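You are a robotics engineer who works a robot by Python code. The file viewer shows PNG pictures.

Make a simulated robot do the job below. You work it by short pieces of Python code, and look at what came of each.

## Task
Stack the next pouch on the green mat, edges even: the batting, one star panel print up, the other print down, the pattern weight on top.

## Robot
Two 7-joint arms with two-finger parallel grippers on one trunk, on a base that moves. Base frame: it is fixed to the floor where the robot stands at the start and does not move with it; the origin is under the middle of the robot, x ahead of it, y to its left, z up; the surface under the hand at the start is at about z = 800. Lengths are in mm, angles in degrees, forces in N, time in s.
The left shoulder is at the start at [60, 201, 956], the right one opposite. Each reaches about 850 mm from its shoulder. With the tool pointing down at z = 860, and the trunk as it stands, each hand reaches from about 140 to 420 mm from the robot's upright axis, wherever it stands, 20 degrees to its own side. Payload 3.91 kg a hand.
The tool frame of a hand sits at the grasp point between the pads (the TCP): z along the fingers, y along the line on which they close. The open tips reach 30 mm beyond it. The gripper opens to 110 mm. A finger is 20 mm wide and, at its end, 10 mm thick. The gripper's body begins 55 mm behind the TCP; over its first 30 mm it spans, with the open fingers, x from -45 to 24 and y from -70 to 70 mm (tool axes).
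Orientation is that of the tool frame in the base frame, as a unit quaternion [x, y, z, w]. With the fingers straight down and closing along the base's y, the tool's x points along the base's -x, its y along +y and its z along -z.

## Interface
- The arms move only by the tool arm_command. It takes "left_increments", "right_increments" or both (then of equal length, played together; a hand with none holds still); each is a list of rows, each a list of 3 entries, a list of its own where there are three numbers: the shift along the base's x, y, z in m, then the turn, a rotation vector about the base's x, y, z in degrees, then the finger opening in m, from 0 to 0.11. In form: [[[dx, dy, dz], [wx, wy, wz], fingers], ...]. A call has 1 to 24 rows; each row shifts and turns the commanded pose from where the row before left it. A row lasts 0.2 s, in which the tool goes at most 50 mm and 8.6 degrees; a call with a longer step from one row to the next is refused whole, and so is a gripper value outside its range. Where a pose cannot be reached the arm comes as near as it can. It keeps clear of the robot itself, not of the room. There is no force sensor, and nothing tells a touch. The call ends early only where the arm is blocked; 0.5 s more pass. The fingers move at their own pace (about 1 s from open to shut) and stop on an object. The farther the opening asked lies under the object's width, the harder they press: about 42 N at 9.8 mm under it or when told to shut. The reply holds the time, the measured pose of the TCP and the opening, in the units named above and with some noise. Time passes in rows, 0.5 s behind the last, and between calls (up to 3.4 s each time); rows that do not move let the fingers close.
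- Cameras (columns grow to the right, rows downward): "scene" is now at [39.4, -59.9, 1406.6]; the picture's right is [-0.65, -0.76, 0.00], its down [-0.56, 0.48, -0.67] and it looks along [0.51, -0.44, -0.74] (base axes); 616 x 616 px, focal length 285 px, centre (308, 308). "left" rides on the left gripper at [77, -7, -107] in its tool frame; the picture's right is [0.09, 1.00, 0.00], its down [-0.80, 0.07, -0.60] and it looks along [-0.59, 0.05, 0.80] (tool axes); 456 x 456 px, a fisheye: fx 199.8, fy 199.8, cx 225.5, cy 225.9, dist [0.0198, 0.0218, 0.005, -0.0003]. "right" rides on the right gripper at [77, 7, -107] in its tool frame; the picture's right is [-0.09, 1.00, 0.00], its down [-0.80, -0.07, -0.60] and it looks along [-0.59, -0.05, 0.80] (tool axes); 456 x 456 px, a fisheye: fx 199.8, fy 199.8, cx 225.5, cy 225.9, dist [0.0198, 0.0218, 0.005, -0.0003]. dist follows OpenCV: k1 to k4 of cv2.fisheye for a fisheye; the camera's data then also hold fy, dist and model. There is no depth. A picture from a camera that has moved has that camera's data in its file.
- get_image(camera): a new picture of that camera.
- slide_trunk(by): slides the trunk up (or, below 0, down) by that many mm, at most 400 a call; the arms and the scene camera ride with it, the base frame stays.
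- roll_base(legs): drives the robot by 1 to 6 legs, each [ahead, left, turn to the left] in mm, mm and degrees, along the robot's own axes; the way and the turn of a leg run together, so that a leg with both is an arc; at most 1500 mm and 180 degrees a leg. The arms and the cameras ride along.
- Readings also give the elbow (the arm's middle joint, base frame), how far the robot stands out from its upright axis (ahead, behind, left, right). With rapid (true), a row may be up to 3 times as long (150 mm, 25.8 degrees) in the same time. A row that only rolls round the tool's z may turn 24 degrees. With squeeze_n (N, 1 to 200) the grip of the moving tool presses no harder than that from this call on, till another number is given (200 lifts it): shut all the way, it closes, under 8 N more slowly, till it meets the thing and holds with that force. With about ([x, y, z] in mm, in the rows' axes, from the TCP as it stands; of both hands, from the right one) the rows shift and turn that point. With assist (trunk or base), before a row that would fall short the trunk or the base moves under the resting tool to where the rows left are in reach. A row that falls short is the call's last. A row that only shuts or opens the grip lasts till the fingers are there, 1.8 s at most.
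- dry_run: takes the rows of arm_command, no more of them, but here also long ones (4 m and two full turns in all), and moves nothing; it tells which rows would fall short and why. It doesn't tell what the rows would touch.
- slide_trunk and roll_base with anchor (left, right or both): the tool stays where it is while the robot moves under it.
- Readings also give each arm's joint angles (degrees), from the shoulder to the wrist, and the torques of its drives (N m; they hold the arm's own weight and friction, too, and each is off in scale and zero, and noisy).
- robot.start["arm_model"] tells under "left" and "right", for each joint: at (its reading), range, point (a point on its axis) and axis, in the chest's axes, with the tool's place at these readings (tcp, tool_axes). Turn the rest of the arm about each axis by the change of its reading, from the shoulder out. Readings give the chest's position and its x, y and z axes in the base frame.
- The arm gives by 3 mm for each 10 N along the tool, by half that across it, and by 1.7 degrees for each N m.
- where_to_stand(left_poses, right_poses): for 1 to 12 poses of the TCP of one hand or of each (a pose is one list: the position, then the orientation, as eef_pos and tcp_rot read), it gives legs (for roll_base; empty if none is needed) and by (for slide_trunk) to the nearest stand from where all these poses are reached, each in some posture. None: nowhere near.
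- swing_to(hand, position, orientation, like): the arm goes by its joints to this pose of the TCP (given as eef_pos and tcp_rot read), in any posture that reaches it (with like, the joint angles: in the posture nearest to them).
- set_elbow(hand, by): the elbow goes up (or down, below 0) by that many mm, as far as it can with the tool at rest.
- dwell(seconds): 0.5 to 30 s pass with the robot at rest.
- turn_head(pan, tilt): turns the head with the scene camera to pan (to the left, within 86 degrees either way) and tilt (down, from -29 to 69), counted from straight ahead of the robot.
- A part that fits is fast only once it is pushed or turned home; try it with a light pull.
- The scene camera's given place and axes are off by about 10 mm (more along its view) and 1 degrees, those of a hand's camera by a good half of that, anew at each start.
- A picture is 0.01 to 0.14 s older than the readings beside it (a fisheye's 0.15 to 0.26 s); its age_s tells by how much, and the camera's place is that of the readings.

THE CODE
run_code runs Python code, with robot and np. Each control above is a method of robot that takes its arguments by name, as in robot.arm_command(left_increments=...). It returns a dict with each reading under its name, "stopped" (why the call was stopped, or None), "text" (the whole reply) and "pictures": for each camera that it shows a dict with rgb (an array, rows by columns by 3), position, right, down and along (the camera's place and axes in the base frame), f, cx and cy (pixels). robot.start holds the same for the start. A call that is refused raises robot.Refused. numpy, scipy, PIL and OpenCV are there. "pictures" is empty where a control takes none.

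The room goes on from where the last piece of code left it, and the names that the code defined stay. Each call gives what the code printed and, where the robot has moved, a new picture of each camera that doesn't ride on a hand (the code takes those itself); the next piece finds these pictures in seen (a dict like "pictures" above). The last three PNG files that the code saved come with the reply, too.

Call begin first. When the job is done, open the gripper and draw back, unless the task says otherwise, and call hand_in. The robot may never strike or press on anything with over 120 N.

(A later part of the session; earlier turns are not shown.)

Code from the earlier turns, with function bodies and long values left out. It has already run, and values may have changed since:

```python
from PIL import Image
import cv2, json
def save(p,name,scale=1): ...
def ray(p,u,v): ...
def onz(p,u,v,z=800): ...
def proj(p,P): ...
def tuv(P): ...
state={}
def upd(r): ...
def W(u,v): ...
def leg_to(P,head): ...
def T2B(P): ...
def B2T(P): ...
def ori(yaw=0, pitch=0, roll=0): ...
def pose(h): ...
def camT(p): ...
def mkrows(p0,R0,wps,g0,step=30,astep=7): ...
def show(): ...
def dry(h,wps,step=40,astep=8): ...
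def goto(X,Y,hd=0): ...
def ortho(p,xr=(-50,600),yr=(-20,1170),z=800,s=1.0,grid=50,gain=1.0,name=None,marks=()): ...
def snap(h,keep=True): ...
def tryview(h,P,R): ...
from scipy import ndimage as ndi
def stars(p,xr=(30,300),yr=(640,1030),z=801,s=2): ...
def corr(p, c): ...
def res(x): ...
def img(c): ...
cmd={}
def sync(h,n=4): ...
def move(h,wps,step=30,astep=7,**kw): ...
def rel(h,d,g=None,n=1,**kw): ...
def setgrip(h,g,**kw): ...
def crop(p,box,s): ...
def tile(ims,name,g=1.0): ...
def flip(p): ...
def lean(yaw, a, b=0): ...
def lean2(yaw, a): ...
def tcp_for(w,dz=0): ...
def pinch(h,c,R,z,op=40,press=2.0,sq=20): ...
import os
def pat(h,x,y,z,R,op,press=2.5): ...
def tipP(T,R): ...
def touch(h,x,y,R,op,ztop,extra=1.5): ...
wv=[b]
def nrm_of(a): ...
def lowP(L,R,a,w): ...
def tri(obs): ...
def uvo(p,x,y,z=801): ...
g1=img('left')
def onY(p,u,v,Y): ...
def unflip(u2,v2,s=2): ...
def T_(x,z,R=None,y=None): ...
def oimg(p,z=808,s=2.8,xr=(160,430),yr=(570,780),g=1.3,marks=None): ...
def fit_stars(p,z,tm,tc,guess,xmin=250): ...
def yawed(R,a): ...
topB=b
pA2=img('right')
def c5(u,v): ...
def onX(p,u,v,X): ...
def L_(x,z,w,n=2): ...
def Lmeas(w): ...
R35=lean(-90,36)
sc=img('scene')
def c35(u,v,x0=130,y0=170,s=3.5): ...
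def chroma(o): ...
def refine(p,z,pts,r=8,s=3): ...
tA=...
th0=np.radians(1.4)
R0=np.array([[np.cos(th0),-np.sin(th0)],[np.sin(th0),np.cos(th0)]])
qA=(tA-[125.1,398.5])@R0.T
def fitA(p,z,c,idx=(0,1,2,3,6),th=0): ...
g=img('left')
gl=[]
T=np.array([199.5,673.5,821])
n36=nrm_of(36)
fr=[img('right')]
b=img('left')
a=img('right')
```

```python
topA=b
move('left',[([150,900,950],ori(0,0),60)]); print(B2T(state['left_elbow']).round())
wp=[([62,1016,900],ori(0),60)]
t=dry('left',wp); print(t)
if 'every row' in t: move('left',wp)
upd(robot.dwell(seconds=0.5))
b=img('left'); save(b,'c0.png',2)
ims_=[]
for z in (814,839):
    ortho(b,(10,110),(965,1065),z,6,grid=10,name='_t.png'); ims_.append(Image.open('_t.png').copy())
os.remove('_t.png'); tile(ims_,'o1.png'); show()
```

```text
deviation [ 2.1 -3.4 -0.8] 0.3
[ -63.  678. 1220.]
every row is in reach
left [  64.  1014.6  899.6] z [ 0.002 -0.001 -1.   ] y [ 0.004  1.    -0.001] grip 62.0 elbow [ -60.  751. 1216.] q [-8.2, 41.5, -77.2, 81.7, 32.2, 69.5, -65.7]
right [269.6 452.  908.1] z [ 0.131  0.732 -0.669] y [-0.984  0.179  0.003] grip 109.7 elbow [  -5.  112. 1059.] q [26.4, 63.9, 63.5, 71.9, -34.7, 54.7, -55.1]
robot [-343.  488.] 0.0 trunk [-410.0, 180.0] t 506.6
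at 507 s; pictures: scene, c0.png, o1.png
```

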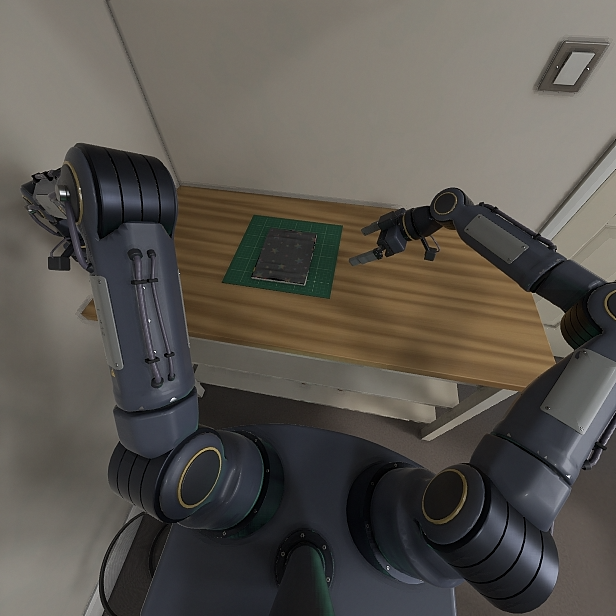

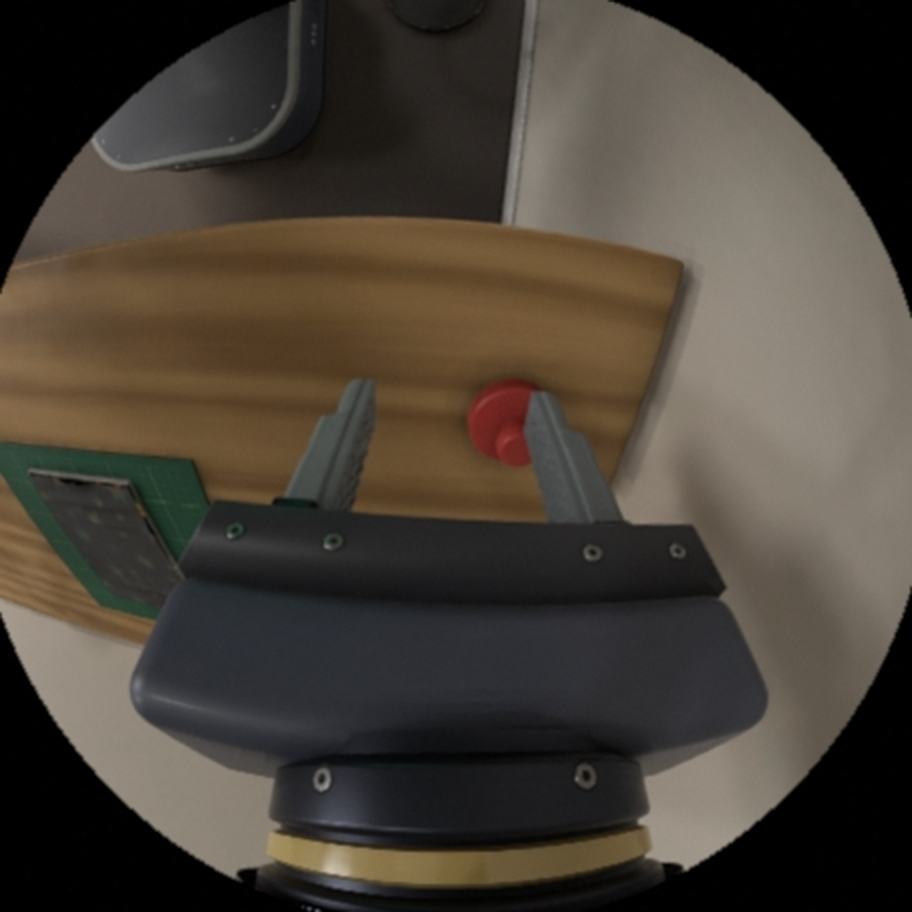

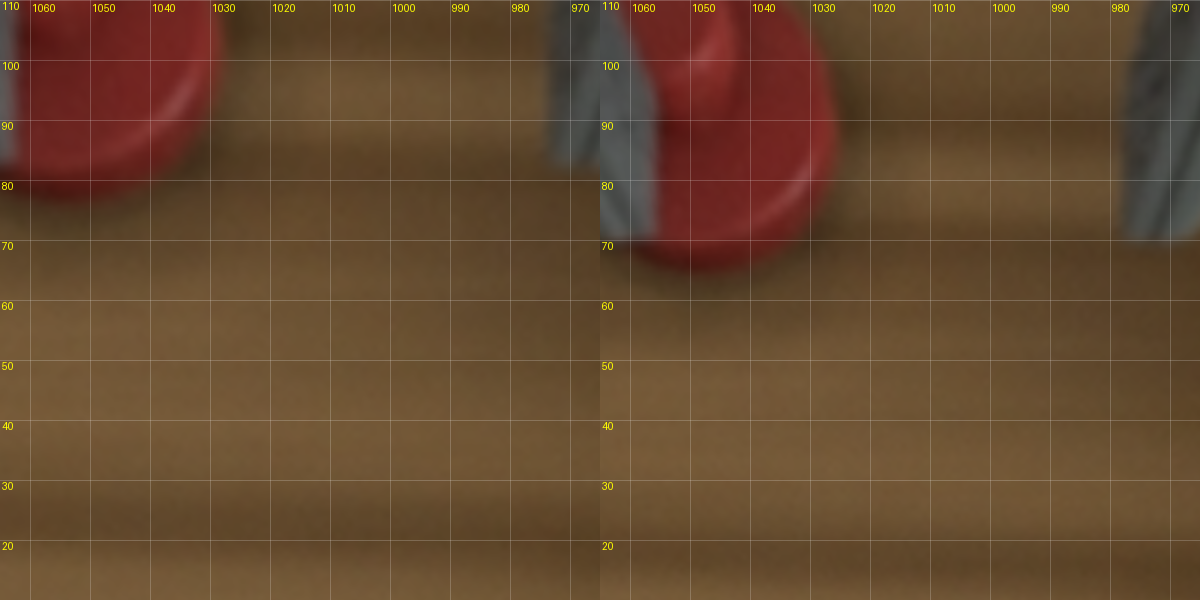

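```python
print('old pic: corner',onz(b,341,131.5,800).round(),'mat',onz(b,96,230,803).round(),b['position'].round(),b['age_s'])
upd(robot.dwell(seconds=1.0))
b2=img('left'); save(b2,'c0.png',2)
print(b2['position'].round(),pose('left')[0].round(1),state['left_grip_width'])
ortho(b2,(-30,220),(780,1170),800,2.5,grid=20,name='o1.png');
```

```text
old pic: corner [  -2. 1142.  800.] mat [160. 824. 803.] [ -18. 1008. 1014.] 0.242
[ -17. 1007. 1013.] [  64.  1014.1  898.9] 61.7
at 508 s; pictures: scene, c0.png, o1.png
```

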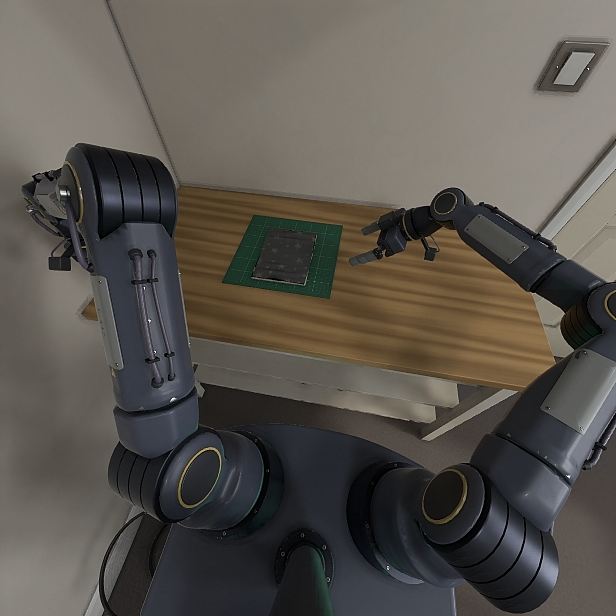

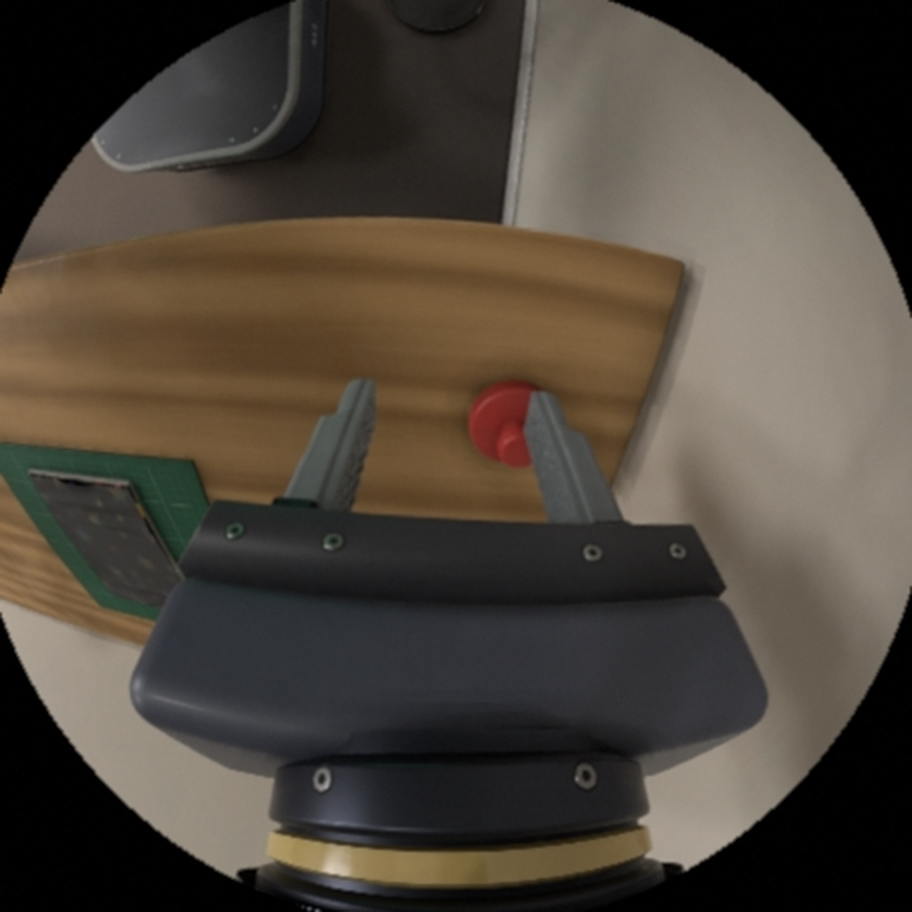

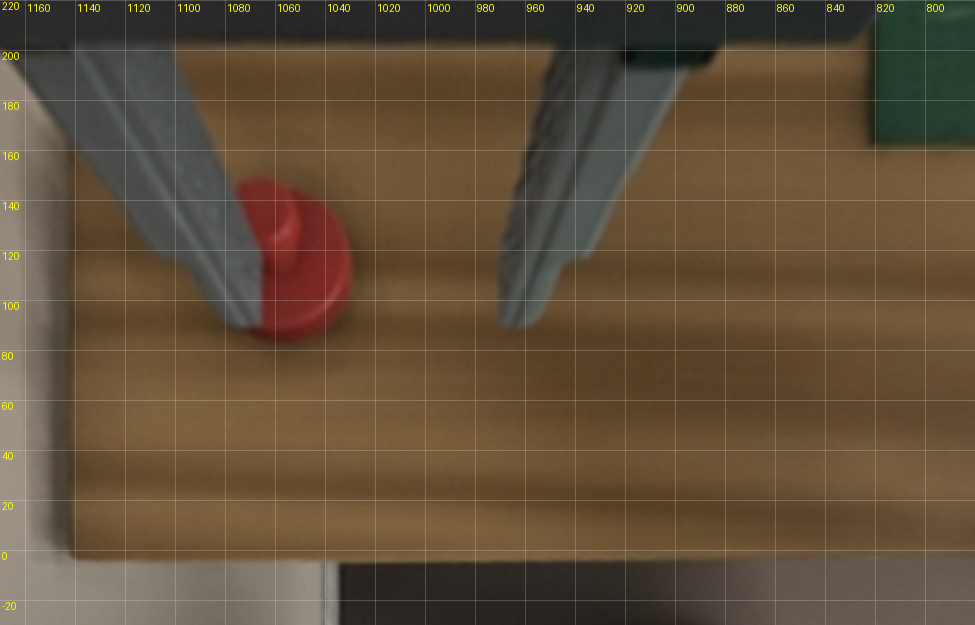

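```python
def redpos(p,z=812):
    im=p['rgb'].astype(float); m=(im[...,0]>1.9*im[...,1])&(im[...,0]>1.9*im[...,2])&(im[...,0]>70)
    lab,n=ndi.label(m); out=[]
    for i in range(1,n+1):
        k=lab==i
        if k.sum()<25: continue
        cy,cx=ndi.center_of_mass(k); P=onz(p,cx,cy,z)
        if 950<P[1]<1150 and -20<P[0]<250: out.append((P.round().tolist(),int(k.sum())))
    return out
for nme,p in [('wv0',wv[0]),('wv1',wv[1]),('g1',g1),('topB',topB),('sc',sc),('topA',topA),('b2',b2)]:
    print(nme,redpos(p))
print(onz(sc,136,299,812).round(), onz(sc,82,316,800).round(),onz(sc,222,284,803).round())
save(topA,'c1.png',2)
```

```text
wv0 [([58.0, 1020.0, 812.0], 1373), ([95.0, 950.0, 812.0], 59), ([212.0, 966.0, 812.0], 32)]
wv1 [([5.0, 975.0, 812.0], 27), ([59.0, 1017.0, 812.0], 1294)]
g1 [([59.0, 1017.0, 812.0], 1220)]
topB []
sc [([67.0, 1025.0, 812.0], 347)]
topA []
b2 [([106.0, 1048.0, 812.0], 1047)]
[  67. 1022.  812.] [  -0. 1140.  800.] [162. 825. 803.]
at 508 s; pictures: c1.png
```

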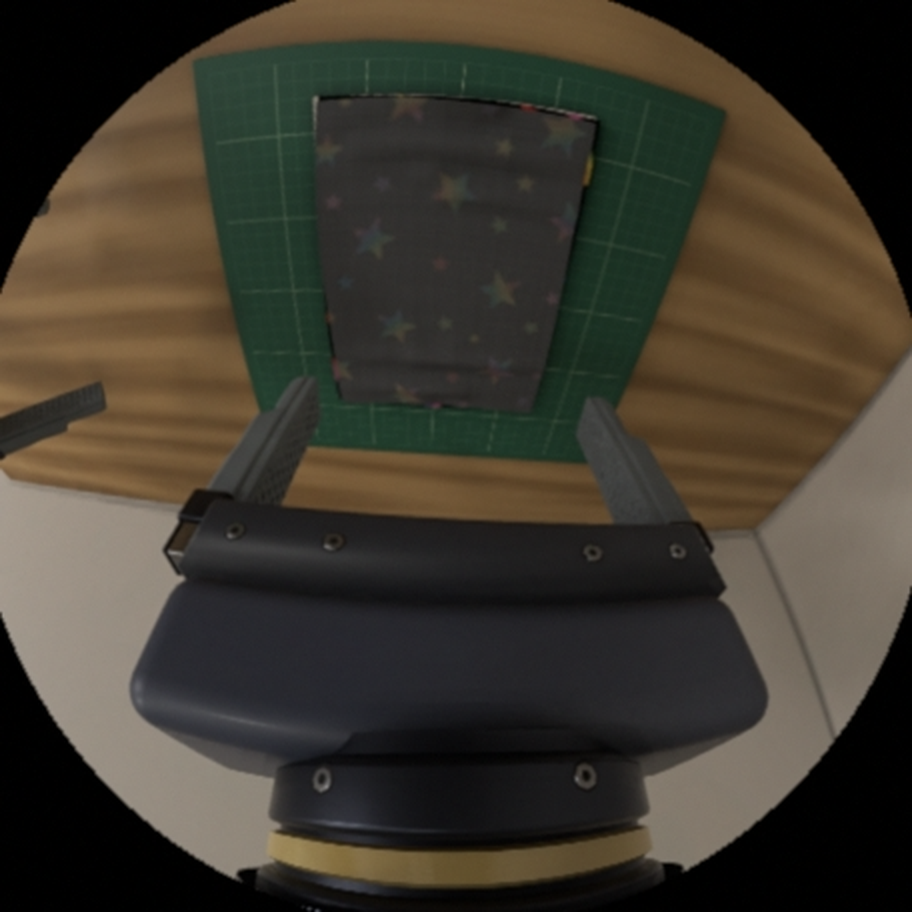

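```python
move('right',[([200,300,960],ori(60,30))])
move('left',[([80,960,950],ori(0),60)],step=15)
RW=lean(-90,0,25); print(RW.as_matrix()[:,2].round(2))
wp=[([100,960,950],RW,60),(tipP([108,1030,890],RW),RW,60)]
print(dry('left',wp+[(tipP([108,1054,822],RW),RW),(tipP([108,1040,900],RW),RW),(tipP([293,672,900],RW),RW),(tipP([293,672,832],RW),RW)]))
move('left',wp,step=15,astep=5)
upd(robot.dwell(seconds=0.5))
b3=img('left'); save(b3,'c0.png',2); print(redpos(b3))
ims_=[]
for z in (814,839):
    ortho(b3,(60,160),(1005,1105),z,6,grid=10,name='_t.png'); ims_.append(Image.open('_t.png').copy())
os.remove('_t.png'); tile(ims_,'o1.png'); show()
```

```text
[ 0.    0.42 -0.91]
every row is in reach
[([109.0, 1055.0, 812.0], 1515)]
left [ 109.8 1015.7  915.4] z [-0.001  0.421 -0.907] y [1.    0.003 0.   ] grip 59.5 elbow [ -87.  724. 1240.] q [-17.9, 38.0, -67.0, 85.8, -1.2, 47.7, -124.1]
right [198.9 300.8 961.7] z [ 0.249  0.433 -0.866] y [-0.867  0.498 -0.   ] grip 109.7 elbow [-131.   72. 1177.] q [41.8, 36.3, 61.4, 88.5, -32.7, 58.8, -38.6]
robot [-343.  488.] 0.0 trunk [-410.0, 180.0] t 517.5
at 517 s; pictures: scene, c0.png, o1.png
```

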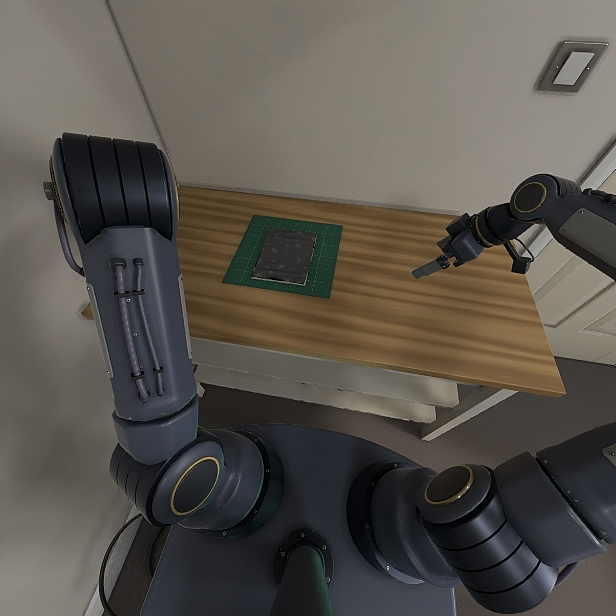

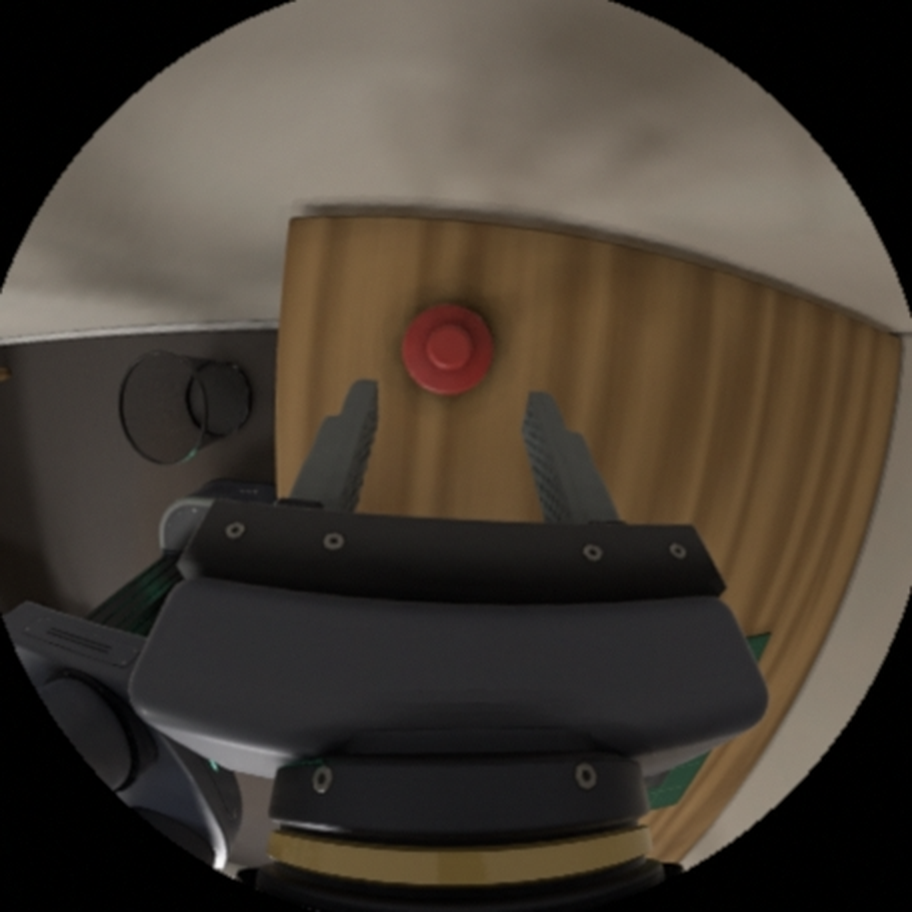

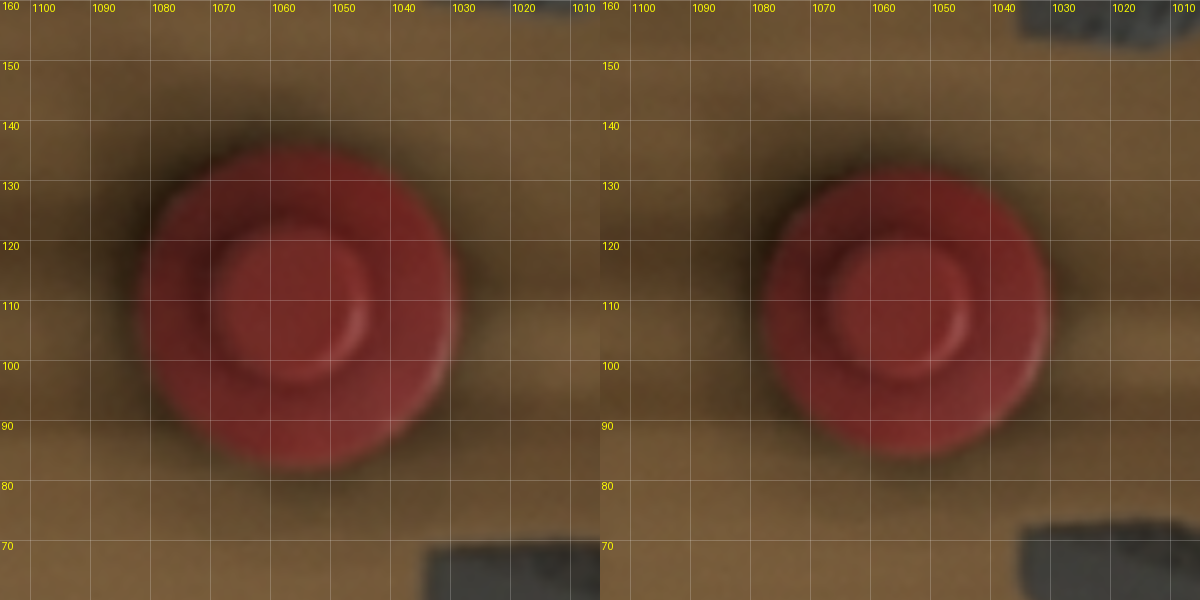

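```python
Tw=np.array([109,1059.5,823.]); zw=RW.as_matrix()[:,2]
move('left',[(tipP(Tw-35*zw,RW),RW,50)],step=10)
upd(robot.dwell(seconds=0.5)); f0=img('left'); rp=redpos(f0); print(rp)
if rp and abs(rp[0][0][0]-109)<5 and abs(rp[0][0][1]-1055)<8:
    move('left',[(tipP(Tw,RW),RW,50)],step=7); f1=img('left')
    move('left',[(None,None,0,1)],squeeze_n=25); upd(robot.dwell(seconds=0.5)); f2=img('left')
    print(state['left_grip_width'],pose('left')[0].round(1),cmd['left'][0].round(1))
    move('left',[(tipP(Tw+[0,-10,70],RW),RW)],step=10); upd(robot.dwell(seconds=0.5)); f3=img('left')
    print(state['left_grip_width'])
    tile([crop(q,(140,100,320,280),2.2) for q in (f0,f1,f2,f3)],'c0.png',1.2)
```

```text
[([110.0, 1055.0, 812.0], 2042)]
23.1 [ 110.3 1045.2  849.1] [ 109.  1046.8  850.2]
23.1
at 525 s; pictures: scene, c0.png
```

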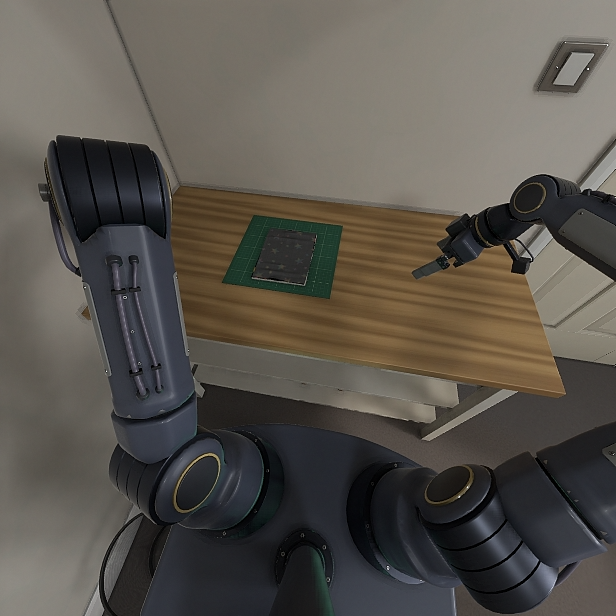

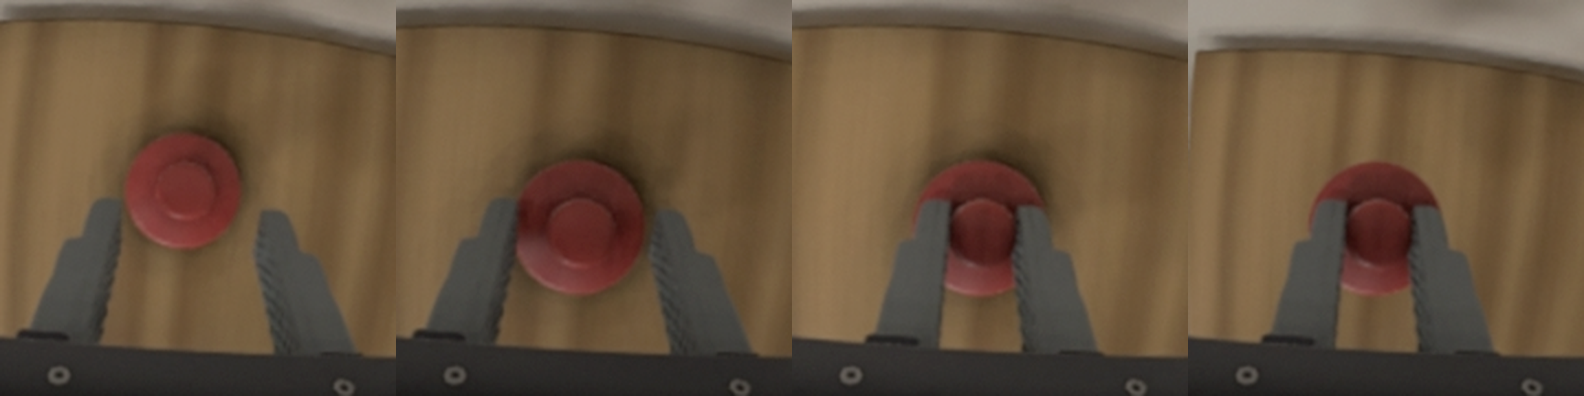

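```python
Tp=np.array([293,677,833.])
move('left',[(tipP([200,850,910],RW),RW),(tipP(Tp+[0,0,60],RW),RW)],step=20)
w=([270,430,905],ori(80,48))
t=dry('right',[w]); print(t)
if 'every row' in t: move('right',[w])
move('left',[(tipP(Tp+[0,0,8],RW),RW)],step=8); upd(robot.dwell(seconds=0.5))
fr=[img('right')]; print(pose('left')[0].round(1),state['left_grip_width'],state['left_joint torques'])
for dz in (4,1,-1):
    move('left',[(tipP(Tp+[0,0,dz],RW),RW,None,2)]); print(cmd['left'][0].round(1),pose('left')[0].round(1),state['left_joint torques'])
fr.append(img('right'))
tile([crop(flip(q),(140,200,330,330),4) for q in fr],'c0.png',1.3)
oimg(img('left'),810.5,3).save('o1.png')
```

```text
every row is in reach
[293.6 663.1 866.4] 23.1 [-10.74, -17.49, -2.82, -5.09, -0.98, 0.0, -0.09]
[293.  664.3 864.2] [293.2 662.5 862.6] [-10.96, -17.17, -2.78, -5.15, -0.96, -0.12, -0.07]
[293.  664.3 861.2] [293.6 662.1 859.6] [-10.96, -17.17, -2.94, -5.02, -0.97, 0.04, -0.05]
[293.  664.3 859.2] [293.1 662.4 858.2] [-10.89, -17.03, -2.68, -5.23, -0.94, 0.06, -0.07]
at 537 s; pictures: scene, c0.png, o1.png
```

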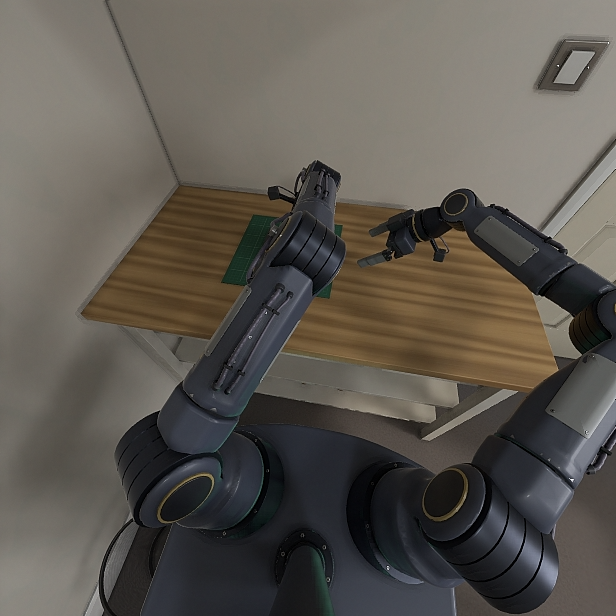

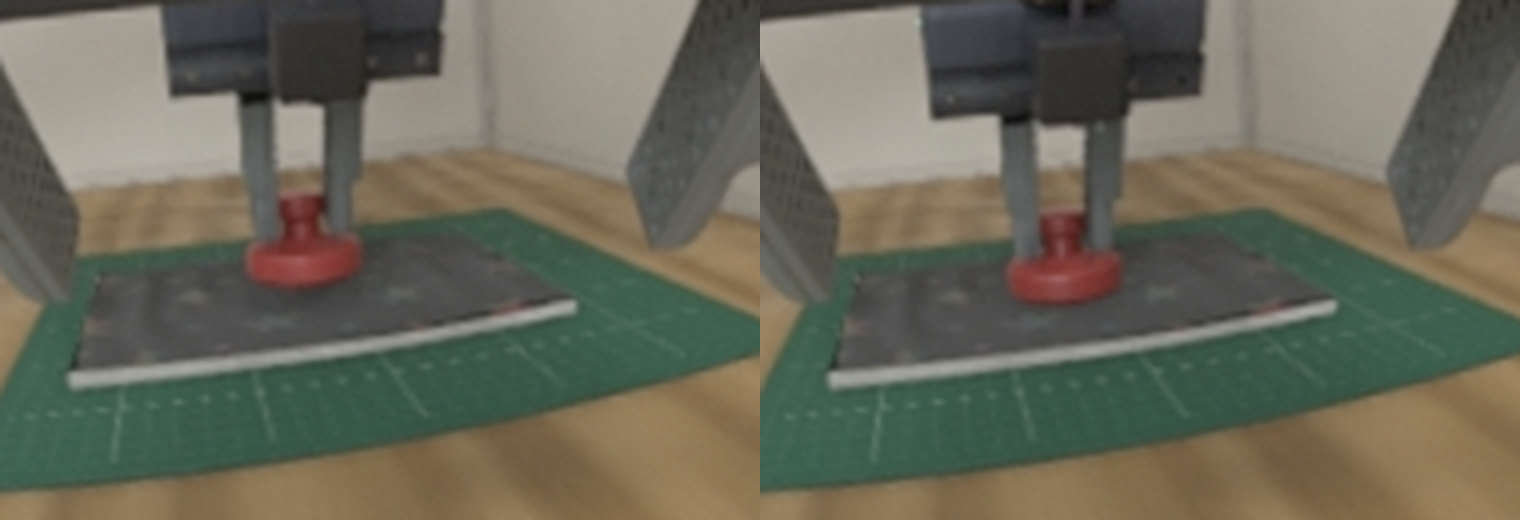

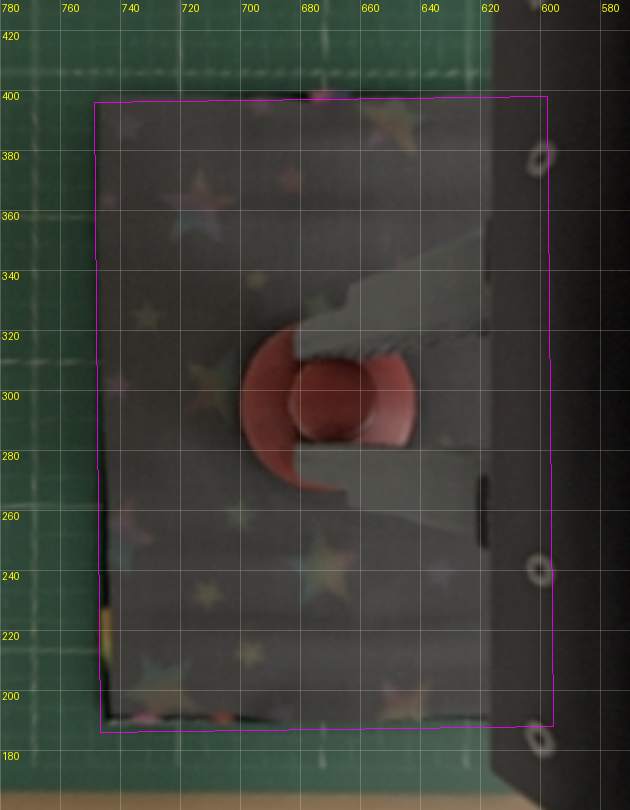

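```python
move('left',[(tipP(Tp+[0,0,-2.5],RW),RW,None,2)]); print(cmd['left'][0].round(1),pose('left')[0].round(1),state['left_joint torques'])
move('left',[(None,None,30,2),(None,None,55,2)]); upd(robot.dwell(seconds=0.5))
move('left',[(tipP(Tp-70*zw,RW),RW,55)],step=10)
move('left',[([300,680,960],lean(-45,10,10),110),([300,680,960],ori(0,10),110)])
upd(robot.dwell(seconds=1))
b=img('left'); a=img('right')
oimg(b,810,4).save('o1.png'); tile([crop(flip(a),(130,210,340,330),5)],'c1.png',1.3)
```

```text
[293.  664.3 857.7] [293.3 662.9 857.2] [-10.09, -16.46, -2.54, -4.55, -0.84, 0.02, -0.07]
at 546 s; pictures: scene, o1.png, c1.png
```

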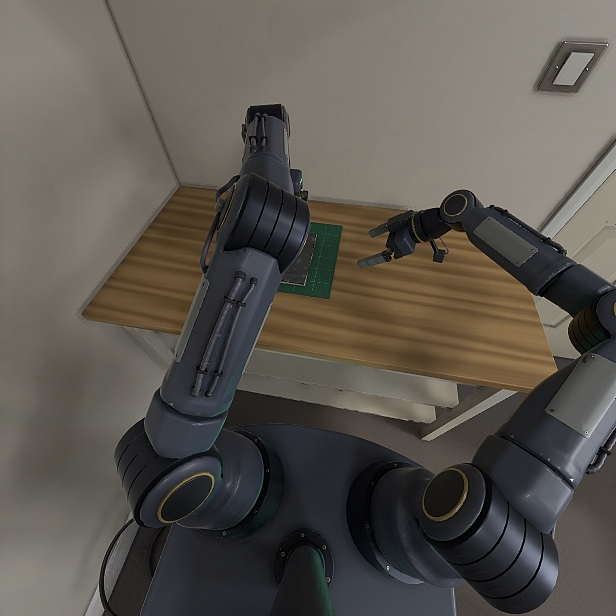

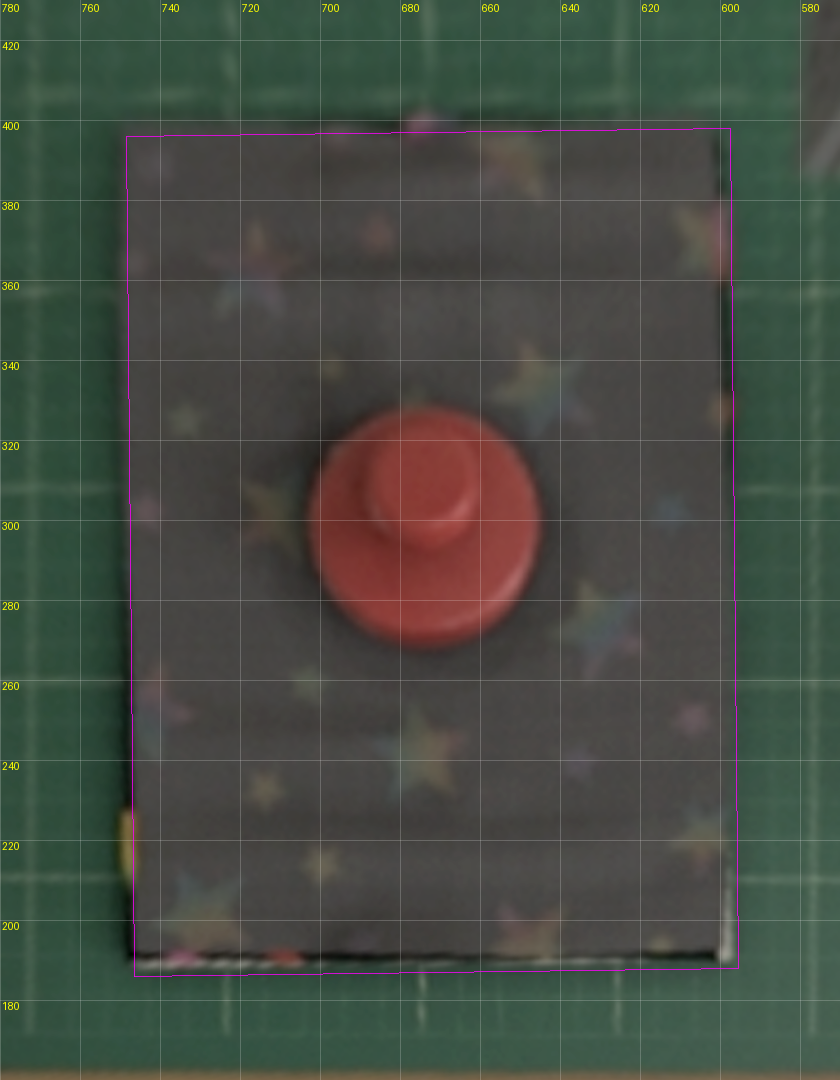

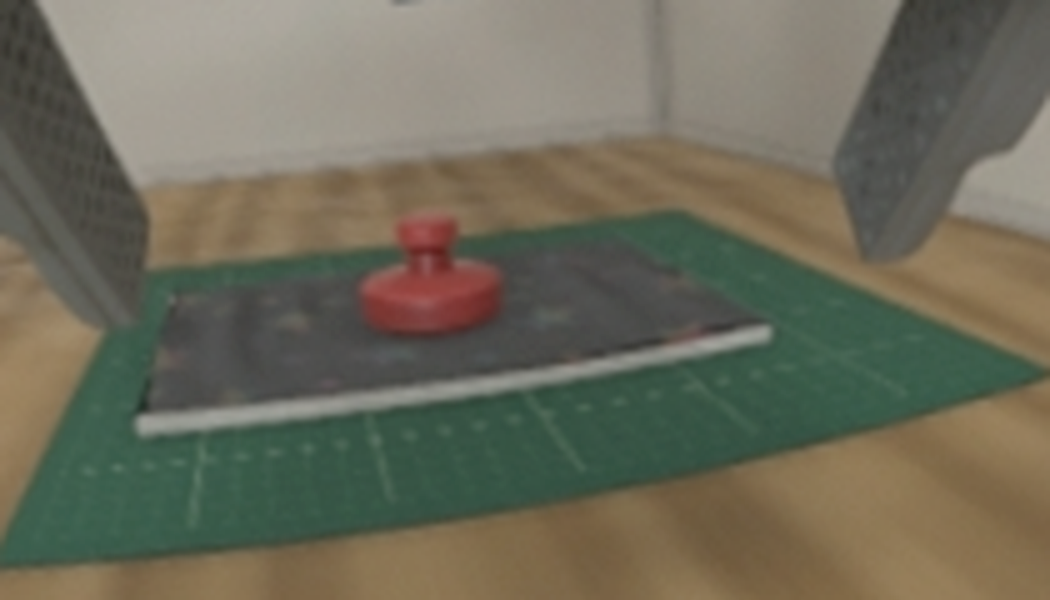

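```python
move('right',[([80,220,1030],ori(30,10),110)])
wp=[([240,850,960],ori(-50,25),110),([240,860,910],ori(-65,42),110)]
t=dry('left',wp); print(t)
if 'every row' in t: move('left',wp,step=20,astep=5)
upd(robot.dwell(seconds=0.5))
a=img('left'); tile([crop(flip(a),(110,210,340,340),5)],'c1.png',1.4)
wp=[([150,870,1000],ori(-30,15),110),([20,880,1060],ori(0),110)]
t=dry('left',wp); print(t)
if 'every row' in t: move('left',wp,step=20,astep=5)
upd(robot.dwell(seconds=3))
f=img('left'); print(redpos(f)); save(f,'c0.png',2); show()
```

```text
every row is in reach
every row is in reach
[]
left [  23.4  878.8 1060.1] z [-0.002  0.004 -1.   ] y [0.004 1.    0.004] grip 109.6 elbow [-226.  690. 1299.] q [-63.7, 22.5, -102.4, 88.6, 5.9, 83.7, -37.6]
right [  82.   221.7 1031.4] z [ 0.151  0.08  -0.985] y [-0.499  0.867 -0.006] grip 109.7 elbow [-256.  144. 1269.] q [50.4, 6.5, 57.7, 96.8, -22.6, 73.8, -19.2]
robot [-343.  488.] 0.0 trunk [-410.0, 180.0] t 560.4
at 560 s; pictures: scene, c1.png, c0.png
```

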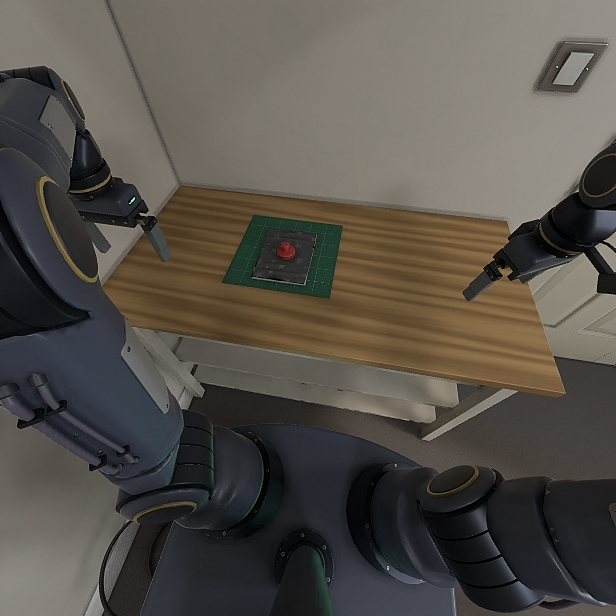

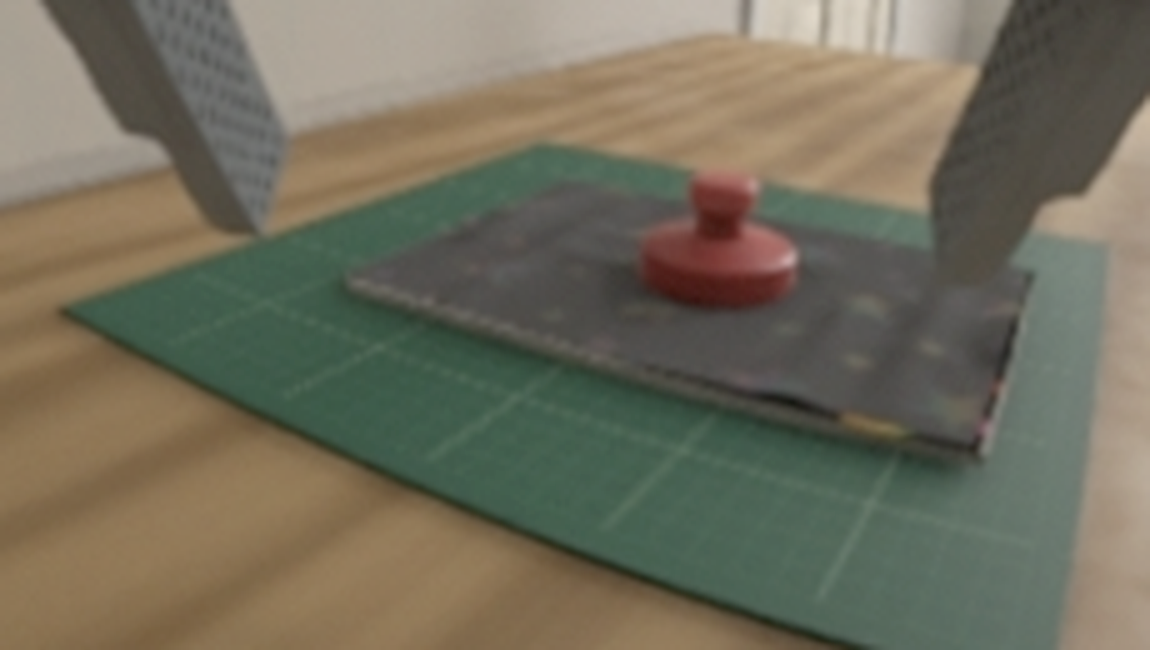

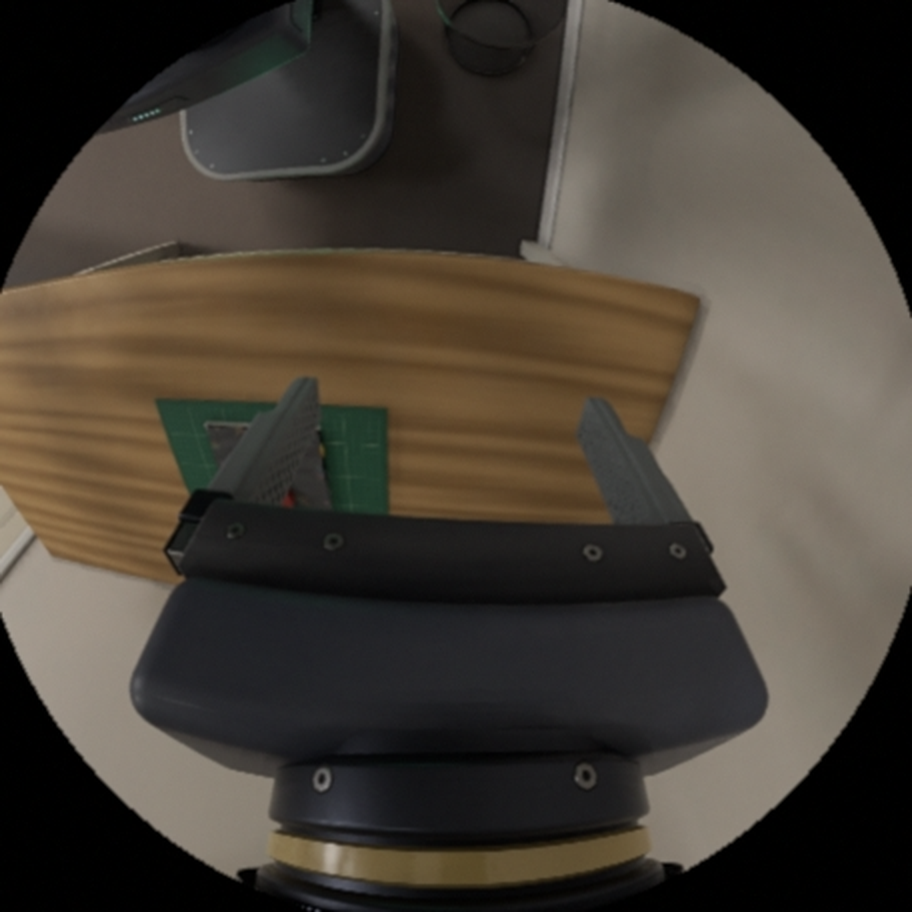

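Request:
hand_in()

```text
Handed in.
```

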